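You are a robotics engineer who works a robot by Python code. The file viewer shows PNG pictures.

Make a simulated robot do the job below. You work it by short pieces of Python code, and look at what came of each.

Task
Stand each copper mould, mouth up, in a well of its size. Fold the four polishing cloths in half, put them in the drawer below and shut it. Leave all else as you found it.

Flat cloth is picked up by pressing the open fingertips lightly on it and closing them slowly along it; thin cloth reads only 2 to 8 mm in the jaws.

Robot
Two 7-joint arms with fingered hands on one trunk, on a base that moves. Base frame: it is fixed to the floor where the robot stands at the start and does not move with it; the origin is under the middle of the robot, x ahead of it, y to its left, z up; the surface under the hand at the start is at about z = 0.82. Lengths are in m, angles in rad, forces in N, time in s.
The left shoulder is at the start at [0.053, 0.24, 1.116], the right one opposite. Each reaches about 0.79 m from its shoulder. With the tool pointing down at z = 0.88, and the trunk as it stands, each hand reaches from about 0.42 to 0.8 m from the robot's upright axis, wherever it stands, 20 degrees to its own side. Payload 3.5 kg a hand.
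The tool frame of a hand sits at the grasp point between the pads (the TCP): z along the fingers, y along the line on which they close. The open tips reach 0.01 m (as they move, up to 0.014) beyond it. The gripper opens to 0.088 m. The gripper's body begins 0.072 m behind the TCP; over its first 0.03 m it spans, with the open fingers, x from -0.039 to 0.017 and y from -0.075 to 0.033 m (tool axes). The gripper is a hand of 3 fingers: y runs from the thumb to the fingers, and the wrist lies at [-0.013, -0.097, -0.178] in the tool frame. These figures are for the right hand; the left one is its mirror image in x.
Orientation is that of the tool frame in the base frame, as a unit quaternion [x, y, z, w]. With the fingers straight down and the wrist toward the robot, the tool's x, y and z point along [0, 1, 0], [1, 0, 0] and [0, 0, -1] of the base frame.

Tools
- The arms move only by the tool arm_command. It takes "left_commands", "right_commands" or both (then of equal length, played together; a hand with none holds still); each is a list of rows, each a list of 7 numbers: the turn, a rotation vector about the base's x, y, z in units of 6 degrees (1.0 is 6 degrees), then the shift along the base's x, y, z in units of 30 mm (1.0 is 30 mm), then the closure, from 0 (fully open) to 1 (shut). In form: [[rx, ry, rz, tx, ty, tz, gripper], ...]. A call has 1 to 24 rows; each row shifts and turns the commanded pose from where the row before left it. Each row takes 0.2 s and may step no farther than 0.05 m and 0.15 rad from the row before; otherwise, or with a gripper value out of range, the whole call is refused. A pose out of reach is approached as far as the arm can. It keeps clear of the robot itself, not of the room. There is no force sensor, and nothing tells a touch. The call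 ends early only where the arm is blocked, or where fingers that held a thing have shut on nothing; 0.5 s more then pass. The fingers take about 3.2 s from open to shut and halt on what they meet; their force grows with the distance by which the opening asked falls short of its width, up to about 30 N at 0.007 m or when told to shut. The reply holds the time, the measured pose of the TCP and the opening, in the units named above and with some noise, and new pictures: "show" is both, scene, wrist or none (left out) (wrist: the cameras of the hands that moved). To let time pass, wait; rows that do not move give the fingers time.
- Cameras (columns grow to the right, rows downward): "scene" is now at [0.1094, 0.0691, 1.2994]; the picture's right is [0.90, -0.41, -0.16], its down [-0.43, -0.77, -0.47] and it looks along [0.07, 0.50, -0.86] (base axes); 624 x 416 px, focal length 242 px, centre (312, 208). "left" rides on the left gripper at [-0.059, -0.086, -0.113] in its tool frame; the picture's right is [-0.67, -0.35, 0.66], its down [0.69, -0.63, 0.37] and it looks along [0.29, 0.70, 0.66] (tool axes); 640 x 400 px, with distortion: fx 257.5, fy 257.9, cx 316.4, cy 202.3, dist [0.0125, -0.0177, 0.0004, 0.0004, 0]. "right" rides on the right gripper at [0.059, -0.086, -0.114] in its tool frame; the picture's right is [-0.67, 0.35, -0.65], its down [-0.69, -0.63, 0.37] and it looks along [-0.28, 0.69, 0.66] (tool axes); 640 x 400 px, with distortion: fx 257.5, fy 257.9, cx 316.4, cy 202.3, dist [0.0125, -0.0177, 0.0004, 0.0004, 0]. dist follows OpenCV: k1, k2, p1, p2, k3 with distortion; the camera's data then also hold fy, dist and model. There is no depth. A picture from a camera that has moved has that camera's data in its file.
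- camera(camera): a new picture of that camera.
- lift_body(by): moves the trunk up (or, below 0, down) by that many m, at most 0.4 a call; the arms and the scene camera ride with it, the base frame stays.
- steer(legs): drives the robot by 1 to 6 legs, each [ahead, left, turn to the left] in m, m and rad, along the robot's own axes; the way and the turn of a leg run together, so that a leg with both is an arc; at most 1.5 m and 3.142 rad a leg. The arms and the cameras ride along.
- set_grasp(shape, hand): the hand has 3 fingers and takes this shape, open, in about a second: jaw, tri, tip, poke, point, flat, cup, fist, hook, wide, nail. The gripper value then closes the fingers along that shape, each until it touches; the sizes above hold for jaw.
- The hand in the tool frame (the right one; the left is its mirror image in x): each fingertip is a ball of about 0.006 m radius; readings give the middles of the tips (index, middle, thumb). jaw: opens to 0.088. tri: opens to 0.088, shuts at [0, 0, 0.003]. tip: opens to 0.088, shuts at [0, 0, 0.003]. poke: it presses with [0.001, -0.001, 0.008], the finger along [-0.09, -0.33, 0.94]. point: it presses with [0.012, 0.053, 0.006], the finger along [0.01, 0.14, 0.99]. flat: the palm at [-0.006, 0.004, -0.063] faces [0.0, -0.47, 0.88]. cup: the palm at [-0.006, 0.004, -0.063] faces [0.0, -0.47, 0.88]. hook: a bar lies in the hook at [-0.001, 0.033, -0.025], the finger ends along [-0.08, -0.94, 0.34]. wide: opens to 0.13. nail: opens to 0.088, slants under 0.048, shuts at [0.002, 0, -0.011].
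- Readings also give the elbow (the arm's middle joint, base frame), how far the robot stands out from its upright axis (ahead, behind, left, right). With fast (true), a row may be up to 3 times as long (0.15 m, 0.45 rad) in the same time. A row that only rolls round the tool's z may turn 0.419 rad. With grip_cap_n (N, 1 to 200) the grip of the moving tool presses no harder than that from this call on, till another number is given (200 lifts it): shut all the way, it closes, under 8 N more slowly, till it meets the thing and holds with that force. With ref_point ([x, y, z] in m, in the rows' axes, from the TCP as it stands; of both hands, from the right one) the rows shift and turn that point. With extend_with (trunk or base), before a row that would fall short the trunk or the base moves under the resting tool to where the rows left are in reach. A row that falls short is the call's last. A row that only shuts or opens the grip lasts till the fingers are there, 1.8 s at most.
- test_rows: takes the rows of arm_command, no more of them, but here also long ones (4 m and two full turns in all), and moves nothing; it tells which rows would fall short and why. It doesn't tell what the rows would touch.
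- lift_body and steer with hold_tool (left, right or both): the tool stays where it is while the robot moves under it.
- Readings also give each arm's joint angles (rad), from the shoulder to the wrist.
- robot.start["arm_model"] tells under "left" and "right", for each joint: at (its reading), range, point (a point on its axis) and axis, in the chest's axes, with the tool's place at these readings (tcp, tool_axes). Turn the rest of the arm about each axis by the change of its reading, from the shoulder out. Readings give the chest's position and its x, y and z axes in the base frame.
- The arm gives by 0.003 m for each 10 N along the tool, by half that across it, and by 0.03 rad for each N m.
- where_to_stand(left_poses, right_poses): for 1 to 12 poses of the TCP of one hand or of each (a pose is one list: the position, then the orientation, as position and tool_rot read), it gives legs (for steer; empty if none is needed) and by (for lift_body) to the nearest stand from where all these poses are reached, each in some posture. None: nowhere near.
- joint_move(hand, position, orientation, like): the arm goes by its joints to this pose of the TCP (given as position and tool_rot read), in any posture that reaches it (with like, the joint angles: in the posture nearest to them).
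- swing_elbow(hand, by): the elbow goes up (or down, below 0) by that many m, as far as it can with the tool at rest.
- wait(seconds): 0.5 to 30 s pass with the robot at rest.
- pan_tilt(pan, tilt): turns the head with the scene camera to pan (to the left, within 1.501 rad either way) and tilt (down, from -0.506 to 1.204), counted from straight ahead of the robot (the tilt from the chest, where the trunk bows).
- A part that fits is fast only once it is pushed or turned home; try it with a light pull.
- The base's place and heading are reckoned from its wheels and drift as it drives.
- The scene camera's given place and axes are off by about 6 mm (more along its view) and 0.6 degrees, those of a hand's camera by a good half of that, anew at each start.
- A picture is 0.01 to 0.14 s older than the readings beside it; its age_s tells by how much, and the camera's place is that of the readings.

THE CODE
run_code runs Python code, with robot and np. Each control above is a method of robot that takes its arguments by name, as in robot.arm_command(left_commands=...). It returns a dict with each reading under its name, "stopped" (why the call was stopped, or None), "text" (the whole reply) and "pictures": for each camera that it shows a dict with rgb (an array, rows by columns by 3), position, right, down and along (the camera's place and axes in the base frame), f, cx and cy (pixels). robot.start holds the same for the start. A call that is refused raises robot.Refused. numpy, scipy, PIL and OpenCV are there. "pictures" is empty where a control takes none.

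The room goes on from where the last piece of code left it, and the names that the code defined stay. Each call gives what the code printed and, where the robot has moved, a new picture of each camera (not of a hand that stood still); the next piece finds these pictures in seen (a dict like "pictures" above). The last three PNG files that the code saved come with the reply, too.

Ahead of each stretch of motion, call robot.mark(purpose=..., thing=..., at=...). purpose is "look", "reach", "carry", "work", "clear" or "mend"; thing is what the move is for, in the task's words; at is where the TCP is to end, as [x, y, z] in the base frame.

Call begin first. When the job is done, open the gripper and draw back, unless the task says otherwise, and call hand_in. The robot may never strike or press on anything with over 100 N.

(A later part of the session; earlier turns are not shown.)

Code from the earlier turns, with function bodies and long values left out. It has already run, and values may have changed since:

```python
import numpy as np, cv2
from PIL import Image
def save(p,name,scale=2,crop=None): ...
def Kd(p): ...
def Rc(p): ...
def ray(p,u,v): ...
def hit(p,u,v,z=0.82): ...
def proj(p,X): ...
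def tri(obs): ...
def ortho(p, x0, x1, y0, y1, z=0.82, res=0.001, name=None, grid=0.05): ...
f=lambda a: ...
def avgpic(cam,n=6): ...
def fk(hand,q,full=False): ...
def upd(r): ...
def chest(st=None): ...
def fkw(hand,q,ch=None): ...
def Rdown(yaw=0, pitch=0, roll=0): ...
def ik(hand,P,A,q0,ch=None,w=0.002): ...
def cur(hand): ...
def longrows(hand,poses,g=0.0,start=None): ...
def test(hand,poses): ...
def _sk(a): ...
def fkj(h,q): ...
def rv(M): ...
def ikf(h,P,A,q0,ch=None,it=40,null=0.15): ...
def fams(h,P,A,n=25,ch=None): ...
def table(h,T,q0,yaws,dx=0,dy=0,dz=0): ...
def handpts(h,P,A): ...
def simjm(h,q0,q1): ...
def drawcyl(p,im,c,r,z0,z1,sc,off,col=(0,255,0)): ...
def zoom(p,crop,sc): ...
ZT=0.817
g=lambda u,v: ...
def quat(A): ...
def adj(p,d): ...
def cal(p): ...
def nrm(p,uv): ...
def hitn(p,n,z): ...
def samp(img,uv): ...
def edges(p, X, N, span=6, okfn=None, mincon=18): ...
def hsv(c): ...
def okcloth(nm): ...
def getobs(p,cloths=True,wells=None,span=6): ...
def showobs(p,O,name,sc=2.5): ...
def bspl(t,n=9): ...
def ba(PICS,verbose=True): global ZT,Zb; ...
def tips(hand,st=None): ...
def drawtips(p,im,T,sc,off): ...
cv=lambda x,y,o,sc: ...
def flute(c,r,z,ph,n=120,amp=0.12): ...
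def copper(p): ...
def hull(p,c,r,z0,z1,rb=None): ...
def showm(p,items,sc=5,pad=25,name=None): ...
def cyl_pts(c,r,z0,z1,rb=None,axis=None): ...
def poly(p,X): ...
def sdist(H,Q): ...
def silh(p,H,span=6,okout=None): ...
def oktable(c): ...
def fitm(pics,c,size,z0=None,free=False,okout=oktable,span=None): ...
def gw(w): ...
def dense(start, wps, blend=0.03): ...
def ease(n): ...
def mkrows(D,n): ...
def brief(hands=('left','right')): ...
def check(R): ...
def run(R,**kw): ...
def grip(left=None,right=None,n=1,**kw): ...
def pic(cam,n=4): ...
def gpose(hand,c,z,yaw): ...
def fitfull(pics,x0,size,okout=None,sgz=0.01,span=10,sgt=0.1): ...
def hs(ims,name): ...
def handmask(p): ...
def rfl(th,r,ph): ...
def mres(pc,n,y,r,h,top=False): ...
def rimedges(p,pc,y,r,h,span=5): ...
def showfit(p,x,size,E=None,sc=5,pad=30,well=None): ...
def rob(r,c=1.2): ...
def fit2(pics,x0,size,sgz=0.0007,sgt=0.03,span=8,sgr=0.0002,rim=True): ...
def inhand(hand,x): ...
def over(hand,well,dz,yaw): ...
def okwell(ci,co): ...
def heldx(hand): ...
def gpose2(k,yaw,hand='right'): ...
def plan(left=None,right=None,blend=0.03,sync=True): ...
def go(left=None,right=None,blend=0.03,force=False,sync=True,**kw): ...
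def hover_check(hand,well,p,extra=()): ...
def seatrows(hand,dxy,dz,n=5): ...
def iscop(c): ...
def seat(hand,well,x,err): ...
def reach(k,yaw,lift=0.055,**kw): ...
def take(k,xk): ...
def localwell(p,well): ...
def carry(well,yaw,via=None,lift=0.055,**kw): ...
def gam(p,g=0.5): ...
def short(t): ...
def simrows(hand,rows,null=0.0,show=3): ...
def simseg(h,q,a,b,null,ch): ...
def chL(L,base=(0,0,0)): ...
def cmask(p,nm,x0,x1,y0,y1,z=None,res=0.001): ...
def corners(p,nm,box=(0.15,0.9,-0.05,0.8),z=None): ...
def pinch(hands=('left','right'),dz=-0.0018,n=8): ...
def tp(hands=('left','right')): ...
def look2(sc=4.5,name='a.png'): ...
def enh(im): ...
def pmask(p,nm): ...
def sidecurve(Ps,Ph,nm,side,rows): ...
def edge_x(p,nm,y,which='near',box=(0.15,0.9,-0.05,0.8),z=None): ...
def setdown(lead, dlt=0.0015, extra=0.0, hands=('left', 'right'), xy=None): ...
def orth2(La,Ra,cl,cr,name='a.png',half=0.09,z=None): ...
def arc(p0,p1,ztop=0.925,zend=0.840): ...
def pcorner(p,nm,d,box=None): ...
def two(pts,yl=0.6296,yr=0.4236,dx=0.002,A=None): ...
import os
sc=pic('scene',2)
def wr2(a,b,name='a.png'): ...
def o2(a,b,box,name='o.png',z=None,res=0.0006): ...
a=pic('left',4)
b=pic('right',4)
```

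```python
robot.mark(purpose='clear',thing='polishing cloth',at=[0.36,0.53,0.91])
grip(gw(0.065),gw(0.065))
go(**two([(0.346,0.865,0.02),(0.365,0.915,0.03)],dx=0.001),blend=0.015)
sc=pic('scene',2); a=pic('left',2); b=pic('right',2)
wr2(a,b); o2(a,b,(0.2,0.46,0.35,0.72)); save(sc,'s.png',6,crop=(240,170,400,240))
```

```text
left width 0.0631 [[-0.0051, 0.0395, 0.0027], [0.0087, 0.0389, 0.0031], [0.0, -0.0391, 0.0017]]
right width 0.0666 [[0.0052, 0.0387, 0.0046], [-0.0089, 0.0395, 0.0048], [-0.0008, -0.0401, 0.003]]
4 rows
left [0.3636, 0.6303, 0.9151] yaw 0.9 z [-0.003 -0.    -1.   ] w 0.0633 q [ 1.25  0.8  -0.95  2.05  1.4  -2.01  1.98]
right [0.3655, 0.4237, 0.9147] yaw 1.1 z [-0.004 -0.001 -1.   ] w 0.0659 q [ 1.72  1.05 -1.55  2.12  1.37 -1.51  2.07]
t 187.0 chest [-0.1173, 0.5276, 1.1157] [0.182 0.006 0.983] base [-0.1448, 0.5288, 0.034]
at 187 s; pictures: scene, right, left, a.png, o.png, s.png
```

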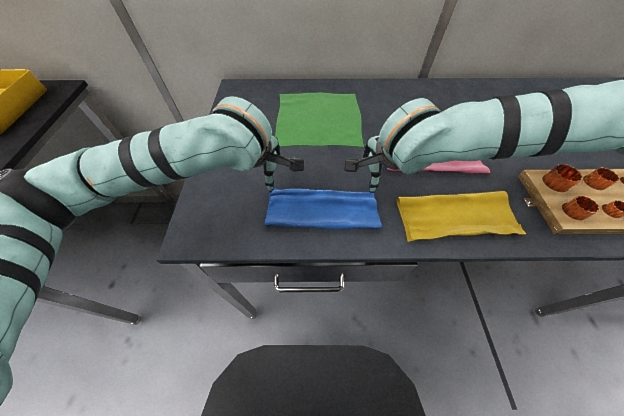

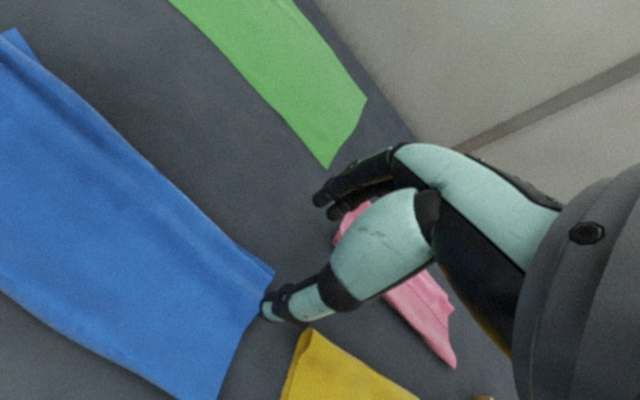

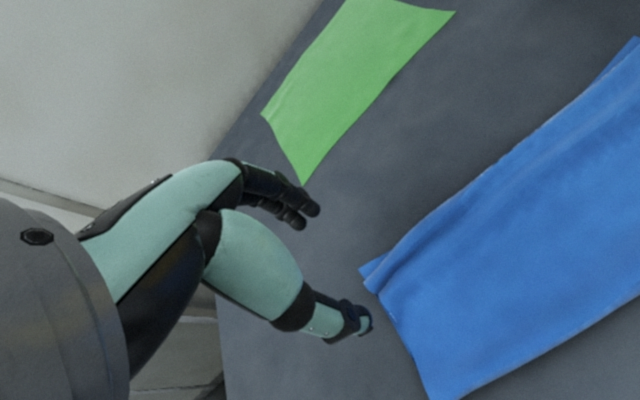

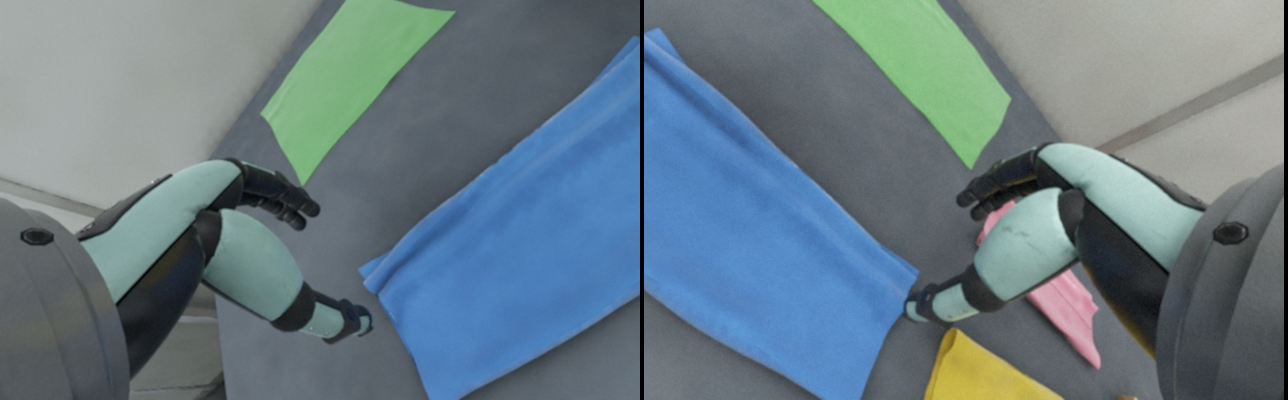

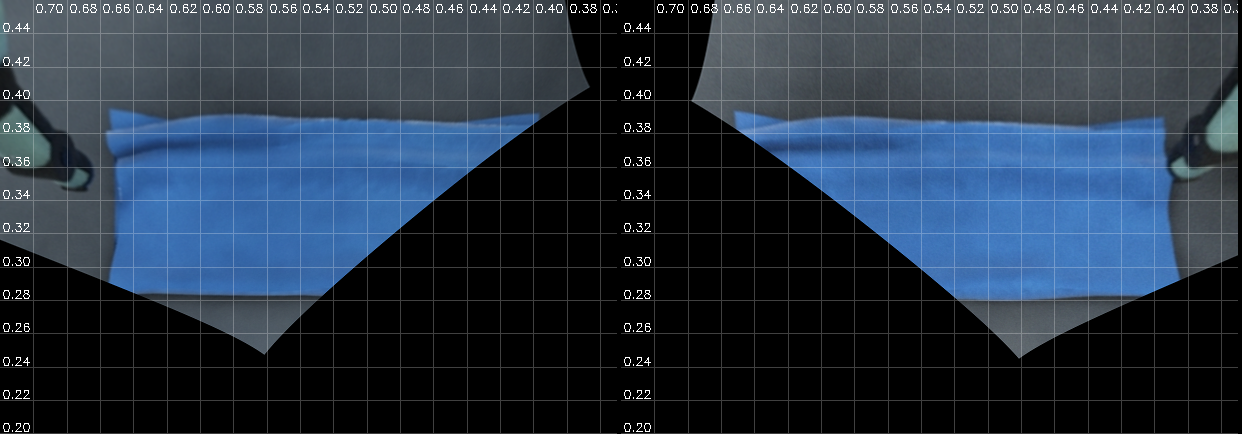

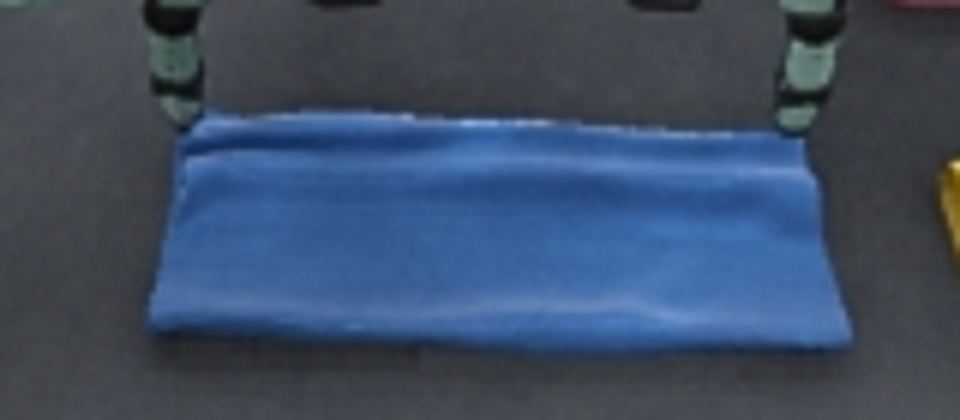

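```python
robot.mark(purpose='reach',thing='polishing cloth',at=[0.677,0.54,0.841])
r=upd(robot.steer(legs=[[0.085,0.008,0.004]])); print(r['stopped']); brief()
sc=pic('scene',3); a=pic('left',3); b=pic('right',3)
for p in (sc,a,b):
    try: print(p['cam'],corners(cal(p),'green',box=(0.45,0.9,0.36,0.8)))
    except Exception as e: print(e)
o2(a,b,(0.5,0.86,0.36,0.72),z=ZT+0.002); save(sc,'s.png',2)
```

```text
None
left [0.4456, 0.6421, 0.9156] yaw 1.0 z [ 0.  0. -1.] w 0.0633 q [ 1.25  0.8  -0.95  2.05  1.4  -2.01  1.98]
right [0.4476, 0.4355, 0.9149] yaw 1.1 z [-0.001 -0.001 -1.   ] w 0.0659 q [ 1.72  1.05 -1.55  2.12  1.37 -1.51  2.07]
t 188.7 chest [-0.0348, 0.5382, 1.1157] [0.182 0.006 0.983] base [-0.0637, 0.5374, 0.038]
scene ({'NL': array([0.579, 0.654]), 'NR': array([0.574, 0.432]), 'FR': array([0.8  , 0.424]), 'FL': array([0.789, 0.673])}, 0.060665)
left ({'NL': array([0.545, 0.663]), 'NR': array([0.556, 0.401]), 'FR': array([0.819, 0.417]), 'FL': array([0.812, 0.668])}, 0.068377)
right ({'NL': array([0.536, 0.659]), 'NR': array([0.548, 0.402]), 'FR': array([0.803, 0.415]), 'FL': array([0.796, 0.648])}, 0.06486499999999999)
at 189 s; pictures: scene, right, left, o.png, s.png
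```

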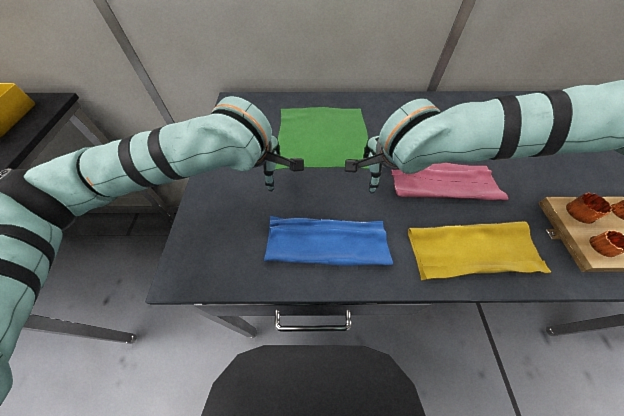

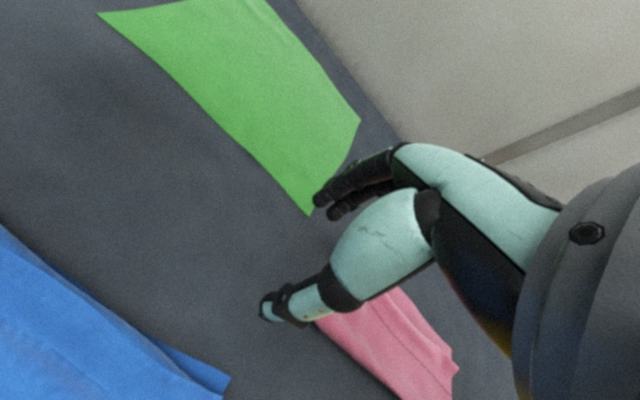

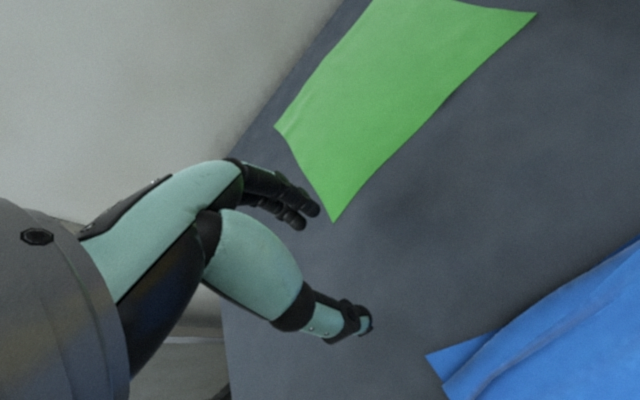

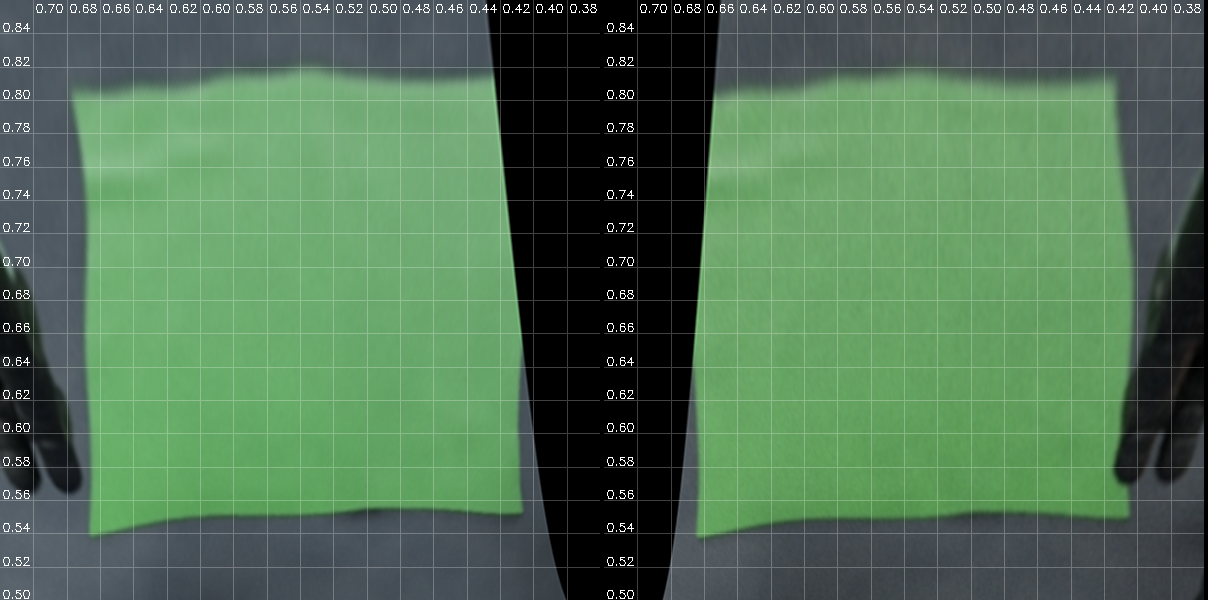

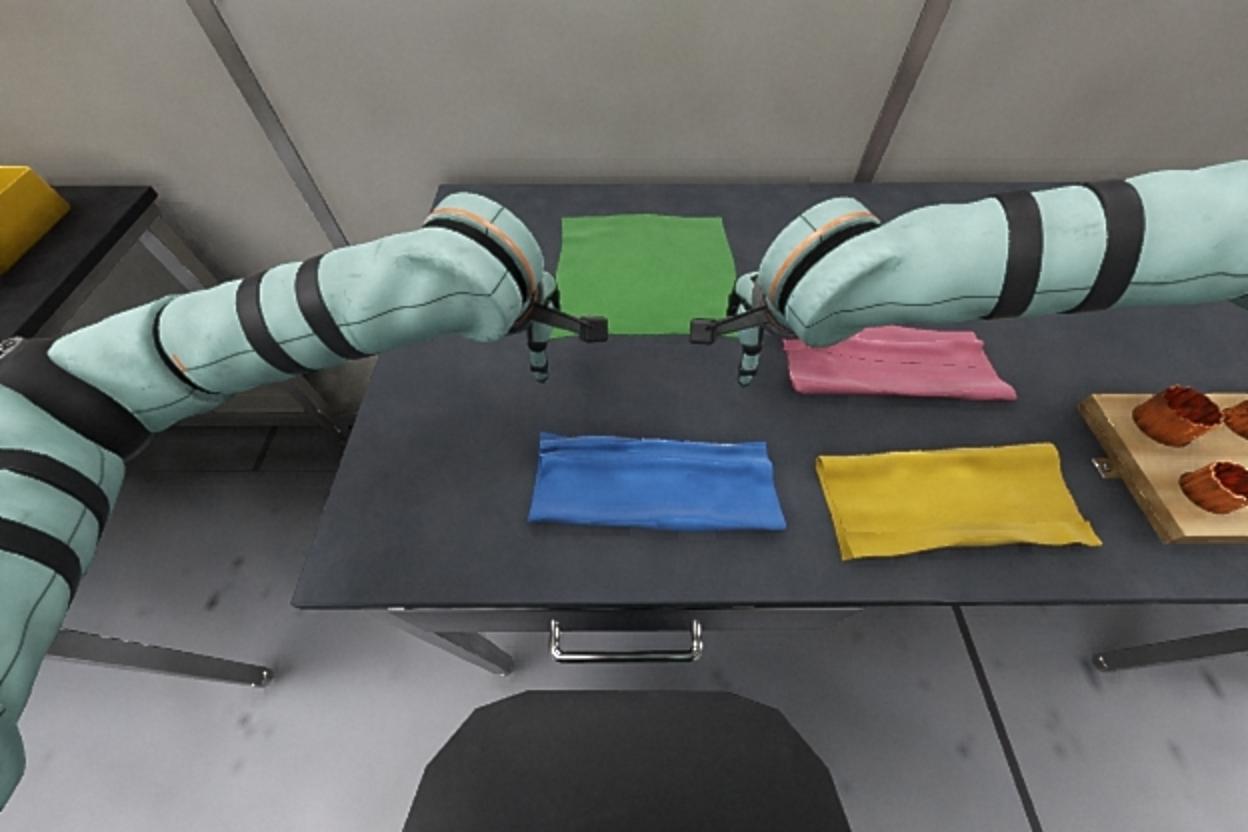

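```python
gl=np.array([0.676,0.641]); gr=np.array([0.6815,0.430])
robot.mark(purpose='reach',thing='polishing cloth',at=[0.679,0.535,0.831])
A=Rdown(1.5)
print(test('left',[(np.r_[gl,0.829],A),(np.r_[gl[0]-0.005,gl[1],0.95],A)])); print(test('right',[(np.r_[gr,0.829],A),(np.r_[gr[0]-0.005,gr[1],0.95],A)]))
go(left=[((gl[0]-0.04,gl[1],0.885),A,gw(0.052),None),((*gl,0.841),A,None,0.02)],right=[((gr[0]-0.04,gr[1],0.885),A,gw(0.052),None),((*gr,0.841),A,None,0.02)])
tp(); a=pic('left',3); b=pic('right',3); o2(a,b,(0.56,0.86,0.36,0.72),z=ZT+0.002)
```

```text
every row is in reach
left fingertips at the last pose, as now bent (base frame): [[0.709, 0.637, 0.946], [0.71, 0.651, 0.946], [0.632, 0.64, 0.947]]
every row is in reach
right fingertips at the last pose, as now bent (base frame): [[0.715, 0.436, 0.946], [0.716, 0.422, 0.946], [0.638, 0.429, 0.947]]
9 rows
left [0.6787, 0.6401, 0.8402] yaw 1.5 z [ 0.  0. -1.] w 0.0519 q [ 1.51  0.24 -0.91  0.46  1.08 -1.08  0.88]
right [0.6816, 0.4295, 0.8411] yaw 1.7 z [ 0.001 -0.004 -1.   ] w 0.0538 q [ 1.56  0.5  -1.4   0.73  1.42 -0.98  1.02]
t 191.5 chest [-0.034, 0.538, 1.1157] [0.183 0.006 0.983] base [-0.0639, 0.5374, 0.038]
left z 0.8402 w 0.0519 [[-0.005, 0.0325, 0.0033], [0.0087, 0.0322, 0.0031], [0.0, -0.033, 0.002]] [0.8309 0.8311 0.8322]
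right z 0.8411 w 0.0538 [[0.0051, 0.0322, 0.0039], [-0.0093, 0.0321, 0.0026], [-0.0001, -0.0329, 0.0021]] [0.8312 0.8326 0.833 ]
at 192 s; pictures: scene, right, left, o.png
```

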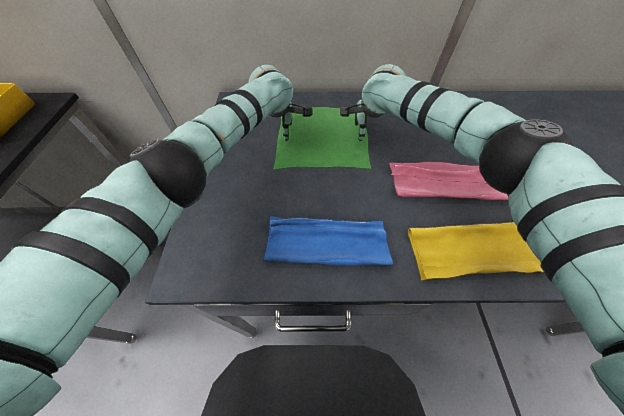

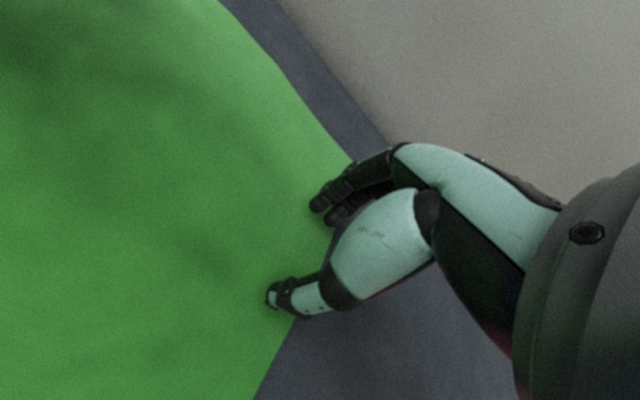

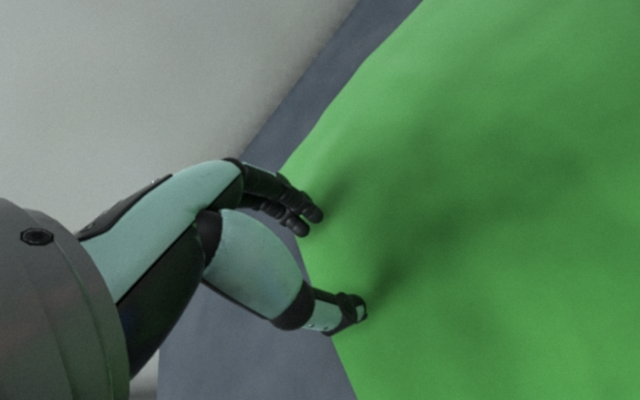

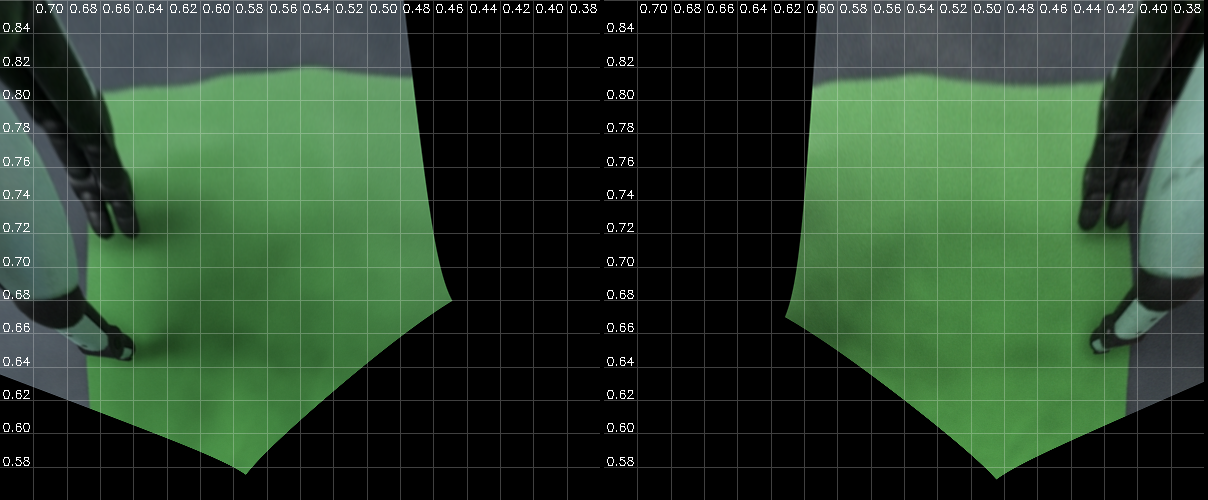

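```python
setdown('thumb',0.0,xy={'left':gl,'right':gr})
grip(gw(0.022),gw(0.022)); tp()
a=pic('left',3); b=pic('right',3); o2(a,b,(0.56,0.86,0.36,0.72),z=ZT+0.002); sc=pic('scene',3)
print(corners(cal(sc),'green',box=(0.45,0.9,0.36,0.8)))
```

```text
left pitch 1.1 [0.676  0.641  0.8304]
right pitch 1.6 [0.6815 0.43   0.8305]
2 rows
left [0.6749, 0.6412, 0.832] yaw 1.6 z [ 0.016  0.002 -1.   ] w 0.0514 q [ 1.46  0.27 -0.93  0.55  1.04 -1.09  0.94]
right [0.6811, 0.4301, 0.8308] yaw 1.7 z [ 0.023  0.006 -1.   ] w 0.0535 q [ 1.54  0.5  -1.41  0.75  1.38 -0.93  1.04]
t 192.4 chest [-0.0347, 0.538, 1.1158] [0.182 0.006 0.983] base [-0.0639, 0.5374, 0.038]
left z 0.832 w 0.0514 [[-0.005, 0.0325, 0.0033], [0.0089, 0.0333, 0.0031], [-0.0012, -0.0317, 0.0025]] [0.8232 0.8234 0.823 ]
right z 0.8308 w 0.0535 [[0.0051, 0.0322, 0.0039], [-0.0093, 0.0321, 0.0026], [0.0007, -0.0319, 0.0025]] [0.8217 0.8229 0.8216]
STOPPED stopped in row 1 (left hand): the held thing left the tool; the commanded pose is now the measured one
time: 194.5
left_position: [0.6751, 0.6417, 0.8327]
left_tool_rot: [0.698, 0.716, 0.006, 0.005]
left_grip_width: 0.0239
left_shape: jaw
left_fingertips: [[-0.0063, 0.0197, 0.0041], [0.0089, 0.0178, 0.0042], [0.0004, -0.0204, 0.0029]]
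left_joint angles: [1.464, 0.272, -0.929, 0.553, 1.044, -1.091, 0.942]
left_elbow: [0.306, 0.76, 1.046]
right_position: [0.6817, 0.4302, 0.831]
right_tool_rot: [0.696, 0.717, 0.01, 0.006]
right_grip_width: 0.0221
right_shape: jaw
right_fingertips: [[0.0052, 0.0174, 0.0031], [-0.0093, 0.0169, 0.0025], [0.0001, -0.0167, 0.0027]]
right_joint angles: [1.536, 0.501, -1.41, 0.747, 1.375, -0.935, 1.042]
right_elbow: [0.328, 0.284, 1.075]
left joints allow a turn about the tool's z of: [0.349, -0.175]
right joints allow a turn about the tool's z of: [0.524, -0.524]
trunk travel left (down, up): [-0.194, 0.26]
robot x, y, heading: [-0.0639, 0.5374, 0.038]
stands out: [0.79, 0.26, 0.3, 0.34]
chest position: [-0.0343, 0.5382, 1.1157]
chest axes: [[0.9826, 0.0344, -0.1827], [-0.0349, 0.9994, 0.0002], [0.1826, 0.0062, 0.9832]]
head pan, tilt: [-0.002, 0.799]
stopped in row 1 (left hand): the held thing left the tool; the commanded pose is now the measured one
left width 0.0239 [[-0.0063, 0.0197, 0.0041], [0.0089, 0.0178, 0.0042], [0.0004, -0.0204, 0.0029]]
right width 0.0221 [[0.0052, 0.0174, 0.0031], [-0.0093, 0.0169, 0.0025], [0.0001, -0.0167, 0.0027]]
left z 0.8327 w 0.0239 [[-0.0063, 0.0197, 0.0041], [0.0089, 0.0178, 0.0042], [0.0004, -0.0204, 0.0029]] [0.8229 0.8228 0.8235]
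right z 0.831 w 0.0221 [[0.0052, 0.0174, 0.0031], [-0.0093, 0.0169, 0.0025], [0.0001, -0.0167, 0.0027]] [0.8223 0.8228 0.8219]
({'NL': array([0.555, 0.669]), 'NR': array([0.561, 0.416]), 'FR': array([0.799, 0.441]), 'FL': array([0.784, 0.624])}, 0.043869)
at 195 s; pictures: scene, right, left, o.png
```

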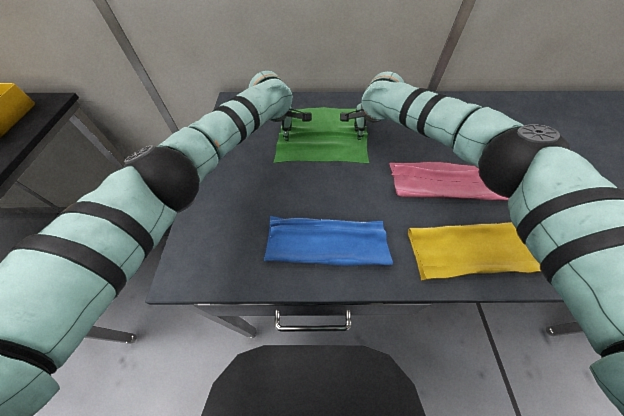

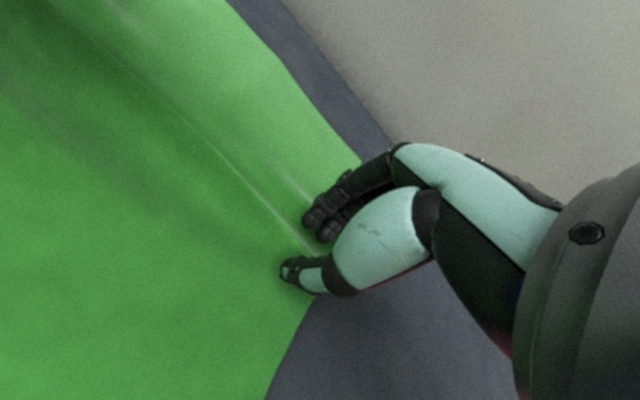

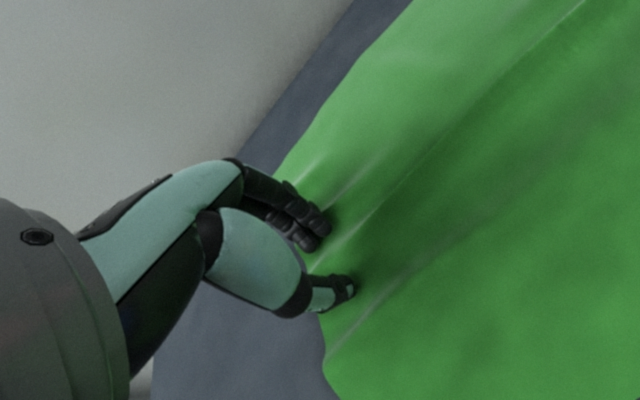

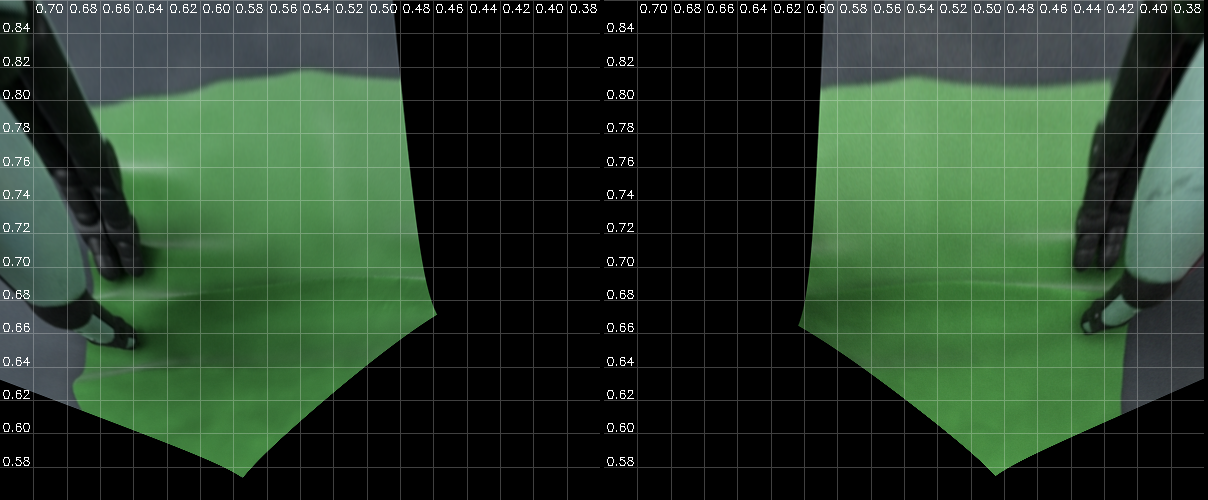

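```python
grip(1,1); tp()
a,b=look2(); sc=pic('scene',3); ortho(cal(sc),0.5,0.86,0.36,0.72,z=ZT+0.002,res=0.0006,name='o.png',grid=0.02)
```

```text
left width 0.0 [[-0.0048, 0.0034, 0.0043], [0.0094, 0.0, 0.0043], [0.0004, -0.0076, 0.0033]]
right width 0.0 [[0.0053, 0.0009, 0.0032], [-0.0093, -0.0014, 0.0029], [0.0001, -0.0084, 0.0011]]
left z 0.8332 w 0.0 [[-0.0048, 0.0034, 0.0043], [0.0094, 0.0, 0.0043], [0.0004, -0.0076, 0.0033]] [0.8229 0.8229 0.8238]
right z 0.8312 w 0.0 [[0.0053, 0.0009, 0.0032], [-0.0093, -0.0014, 0.0029], [0.0001, -0.0084, 0.0011]] [0.8221 0.8222 0.8239]
at 197 s; pictures: scene, right, left, a.png, o.png
```

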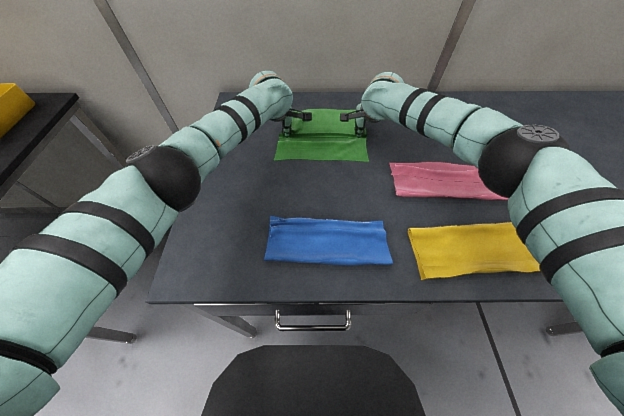

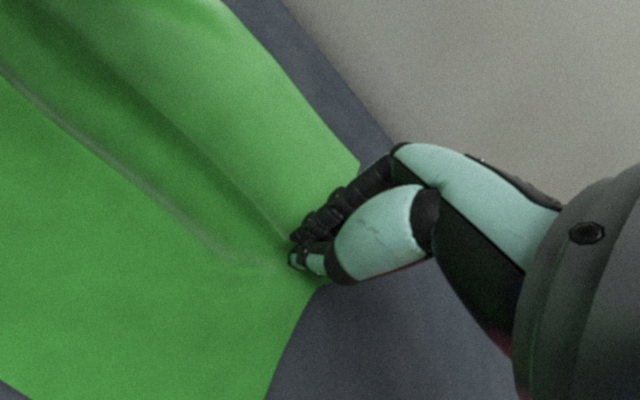

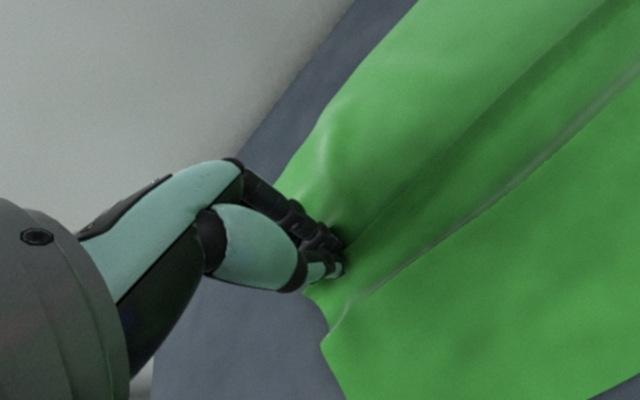

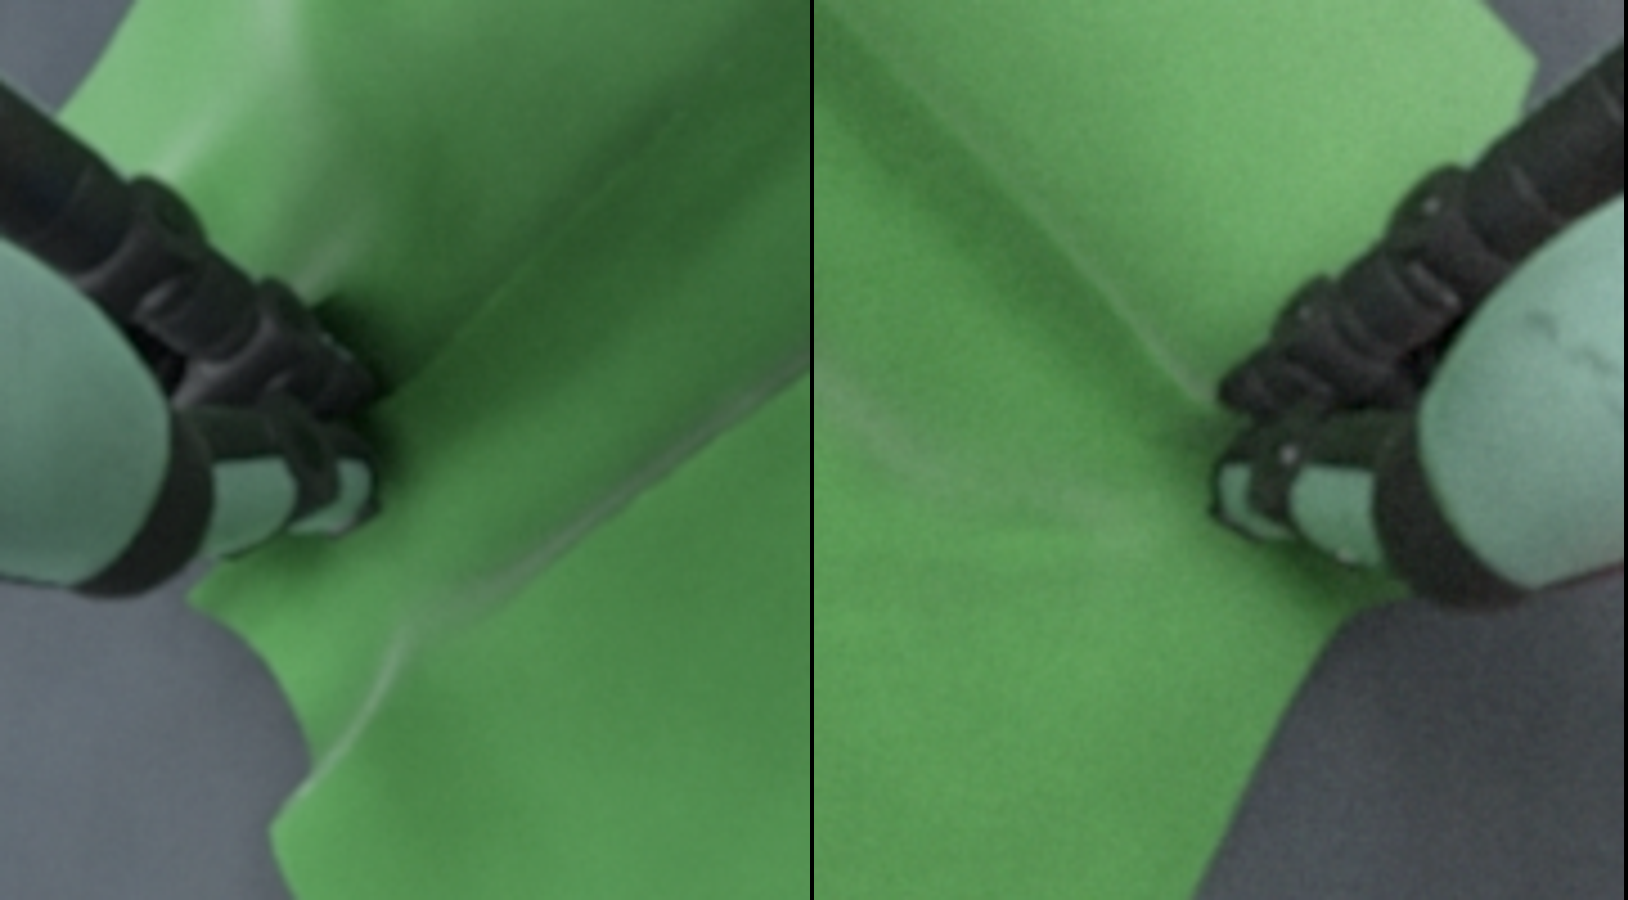

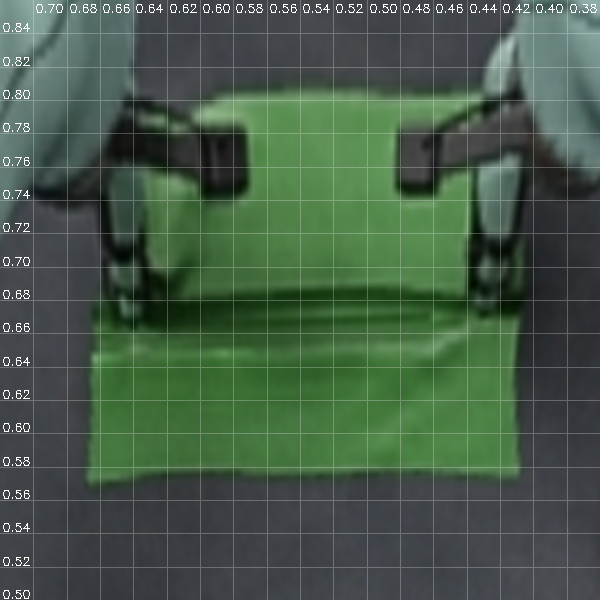

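```python
robot.mark(purpose='work',thing='polishing cloth',at=[0.43,0.535,0.84])
A=Rdown(1.5)
go(left=[((0.675,0.641,0.85),A,None,0.008),((0.672,0.641,0.885),A,None,0.015)],right=[((0.681,0.431,0.85),A,None,0.008),((0.677,0.431,0.885),A,None,0.015)],blend=0.01)
sc=pic('scene',2); save(sc,'s.png',6,crop=(240,70,400,190))
```

```text
6 rows
left [0.6719, 0.6411, 0.8844] yaw 1.6 z [ 0.003  0.    -1.   ] w 0.0 q [ 1.5   0.34 -0.87  0.7   1.1  -1.28  1.02]
right [0.6781, 0.4308, 0.8846] yaw 1.7 z [ 0.004 -0.001 -1.   ] w 0.0 q [ 1.61  0.57 -1.37  0.85  1.45 -1.09  1.08]
t 198.4 chest [-0.0339, 0.5381, 1.1157] [0.183 0.006 0.983] base [-0.0639, 0.5374, 0.038]
at 198 s; pictures: scene, right, left, s.png
```

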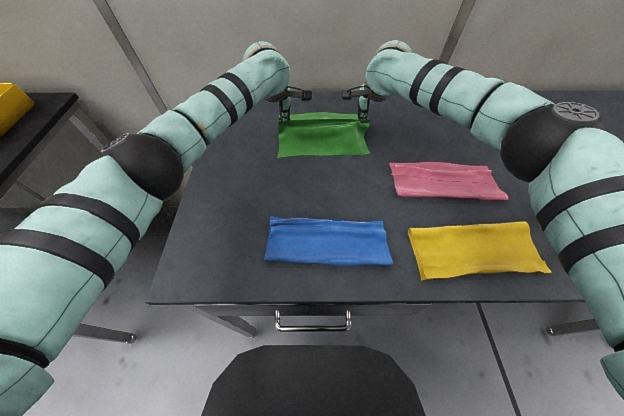

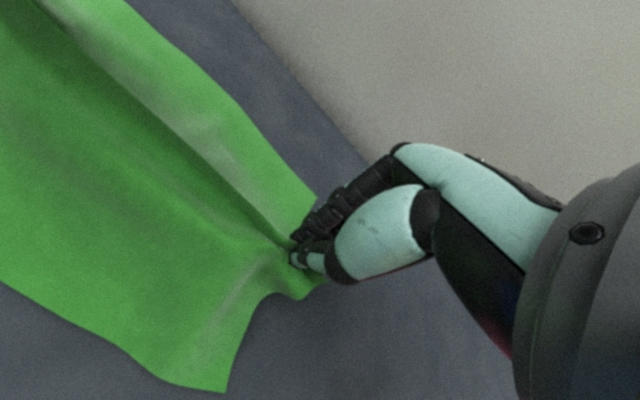

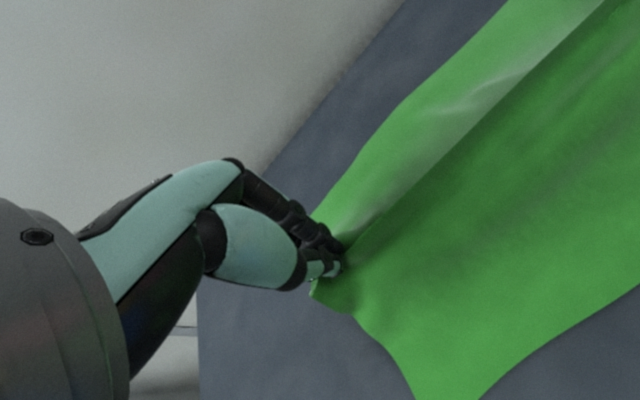

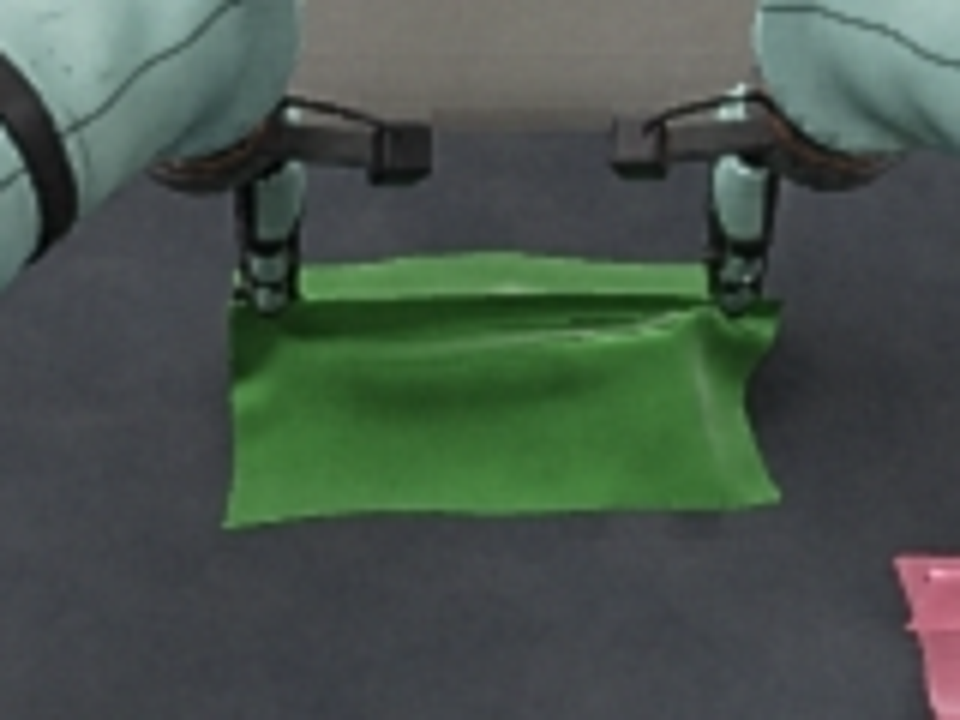

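```python
go(left=[((0.665,0.640,0.965),A,None,0.025),((0.595,0.638,0.980),A,None,0.02)],right=[((0.670,0.430,0.965),A,None,0.025),((0.598,0.428,0.980),A,None,0.02)],blend=0.02)
sc=pic('scene',3); a=pic('left',3); b=pic('right',3); save(sc,'s.png',6,crop=(240,70,400,190)); wr2(a,b)
```

```text
8 rows
left [0.5939, 0.6387, 0.98] yaw 1.5 z [-0.001  0.001 -1.   ] w 0.0 q [ 1.46  0.58 -0.81  1.34  1.34 -1.8   1.44]
right [0.5964, 0.4276, 0.9798] yaw 1.1 z [-0.004 -0.001 -1.   ] w 0.0 q [ 1.74  0.89 -1.37  1.45  1.56 -1.39  1.46]
t 200.5 chest [-0.0343, 0.5381, 1.1155] [0.183 0.006 0.983] base [-0.0639, 0.5374, 0.038]
at 201 s; pictures: scene, right, left, s.png, a.png
```

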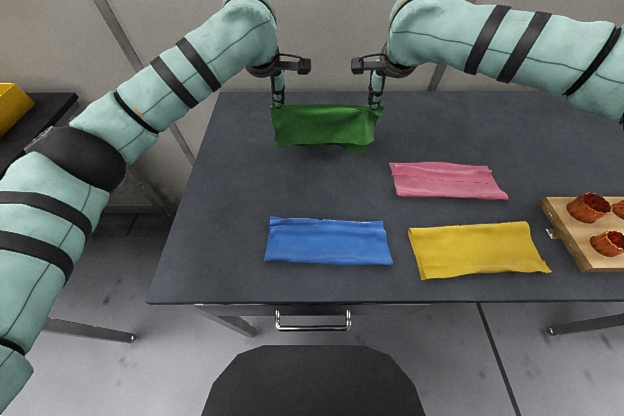

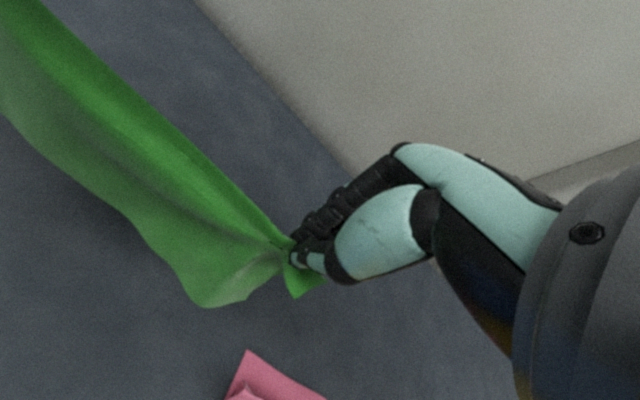

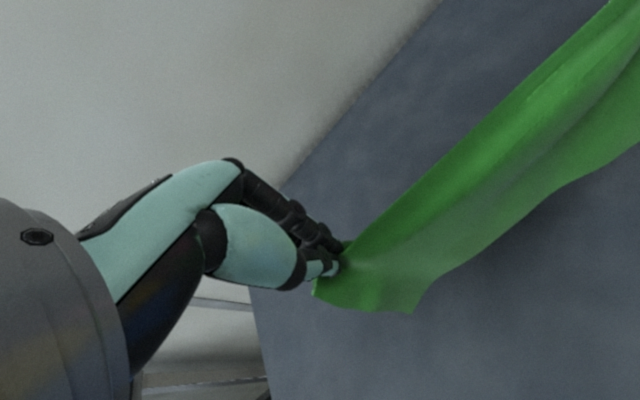

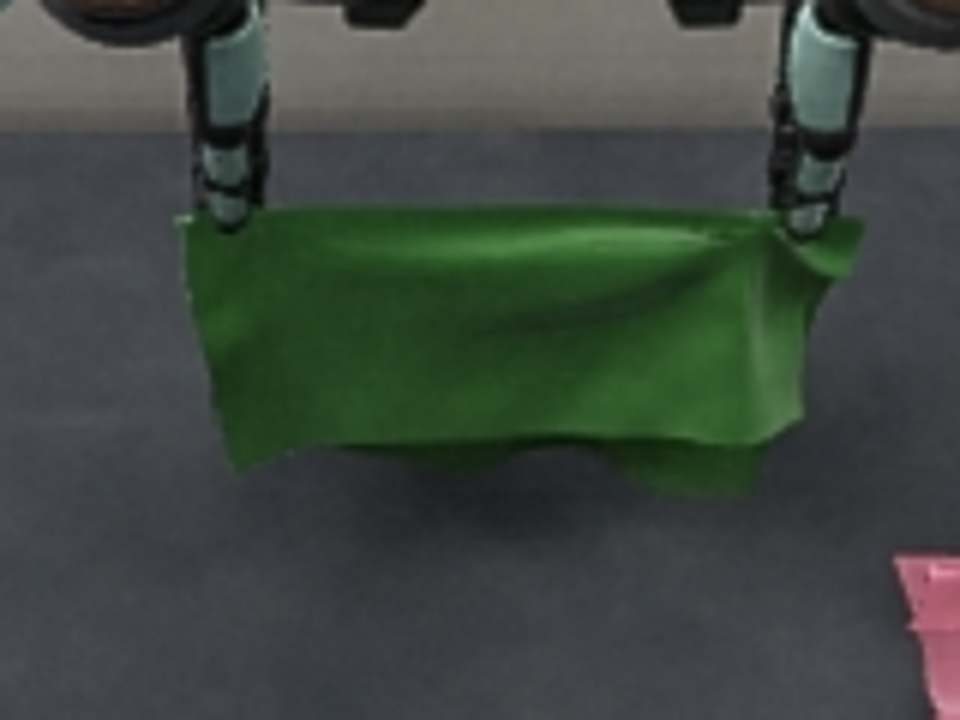

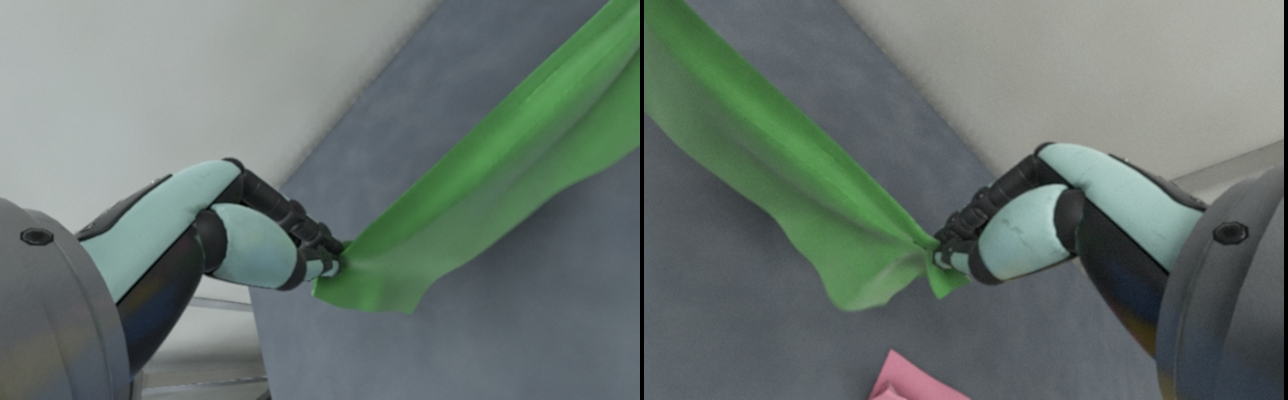

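```python
def S(u,v,k=6,o=(240,70)): return (o[0]+u/k-0.5+0.5/k,o[1]+v/k-0.5+0.5/k)
def onx(p,u,v,x):
    P0=np.array(p['position']); Q=hit(p,u,v,0.5); d=Q-P0; return P0+d*(x-P0[0])/d[0]
for nm,uv in (('nearL',(237,474)),('nearR',(803,418)),('nearR2',(750,445)),('nearmid',(500,440)),('farmid',(480,472)),('farR',(752,494)),('farR2',(660,494)),('topmid',(500,207))):
    print(nm,onx(cal(sc),*S(*uv),0.595).round(3))
print('nearL',tri([(cal(sc),*S(237,474)),(cal(a),414,314)]))
print('nearR',tri([(cal(sc),*S(803,418)),(cal(b),243,301)]))
print('nearR2',tri([(cal(sc),*S(755,445)),(cal(b),205,308)]))
```

```text
nearL [0.595 0.652 0.841]
nearR [0.595 0.406 0.881]
nearR2 [0.595 0.426 0.866]
nearmid [0.595 0.534 0.865]
farmid [0.595 0.543 0.846]
farR [0.595 0.42  0.837]
farR2 [0.595 0.461 0.836]
topmid [0.595 0.538 0.977]
nearL (array([0.5741, 0.6484, 0.8613]), [array([-0.3, -0.1]), array([ 1. , -0.4])])
nearR (array([0.5809, 0.4104, 0.8933]), [array([-0.1,  0. ]), array([0.3, 0.2])])
nearR2 (array([0.5601, 0.4325, 0.8968]), [array([-0.1,  0. ]), array([0.3, 0.3])])
at 201 s; pictures: none, as the robot has not moved
```

```python
A=Rdown(1.5);A1=Rdown(1.5,8);A2=Rdown(1.5,18)
pts=[(0.575,0.958,A,0.015),(0.545,0.935,A,0.018),(0.49,0.893,A1,0.02),(0.436,0.839,A2,0.016)]
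go(left=[((x-0.002,0.638,z),B,None,s) for x,z,B,s in pts],right=[((x+0.002,0.427,z),B,None,s) for x,z,B,s in pts],blend=0.015)
tp(); sc=pic('scene',2); a=pic('left',2); b=pic('right',2); wr2(a,b); o2(a,b,(0.36,0.62,0.35,0.72))
```

```text
14 rows
left [0.433, 0.6372, 0.8412] yaw 1.6 z [ 0.309  0.008 -0.951] w 0.0 q [ 0.95  0.72 -1.07  2.14  0.68 -1.91  2.  ]
right [0.4373, 0.4281, 0.8403] yaw 1.7 z [ 0.313  0.016 -0.95 ] w 0.0 q [ 1.35  0.98 -1.56  2.23  0.72 -1.71  2.36]
t 206.0 chest [-0.0363, 0.5381, 1.1156] [0.181 0.006 0.984] base [-0.0639, 0.5374, 0.038]
left z 0.8412 w 0.0 [[-0.0052, 0.0013, 0.0024], [0.0101, 0.0014, 0.0047], [0.0032, -0.003, 0.0021]] [0.8333 0.8312 0.8323]
right z 0.8403 w 0.0 [[0.0053, 0.0009, 0.0032], [-0.0093, -0.0014, 0.0029], [-0.0002, -0.0079, 0.0018]] [0.8316 0.831  0.8301]
at 206 s; pictures: scene, right, left, a.png, o.png
```

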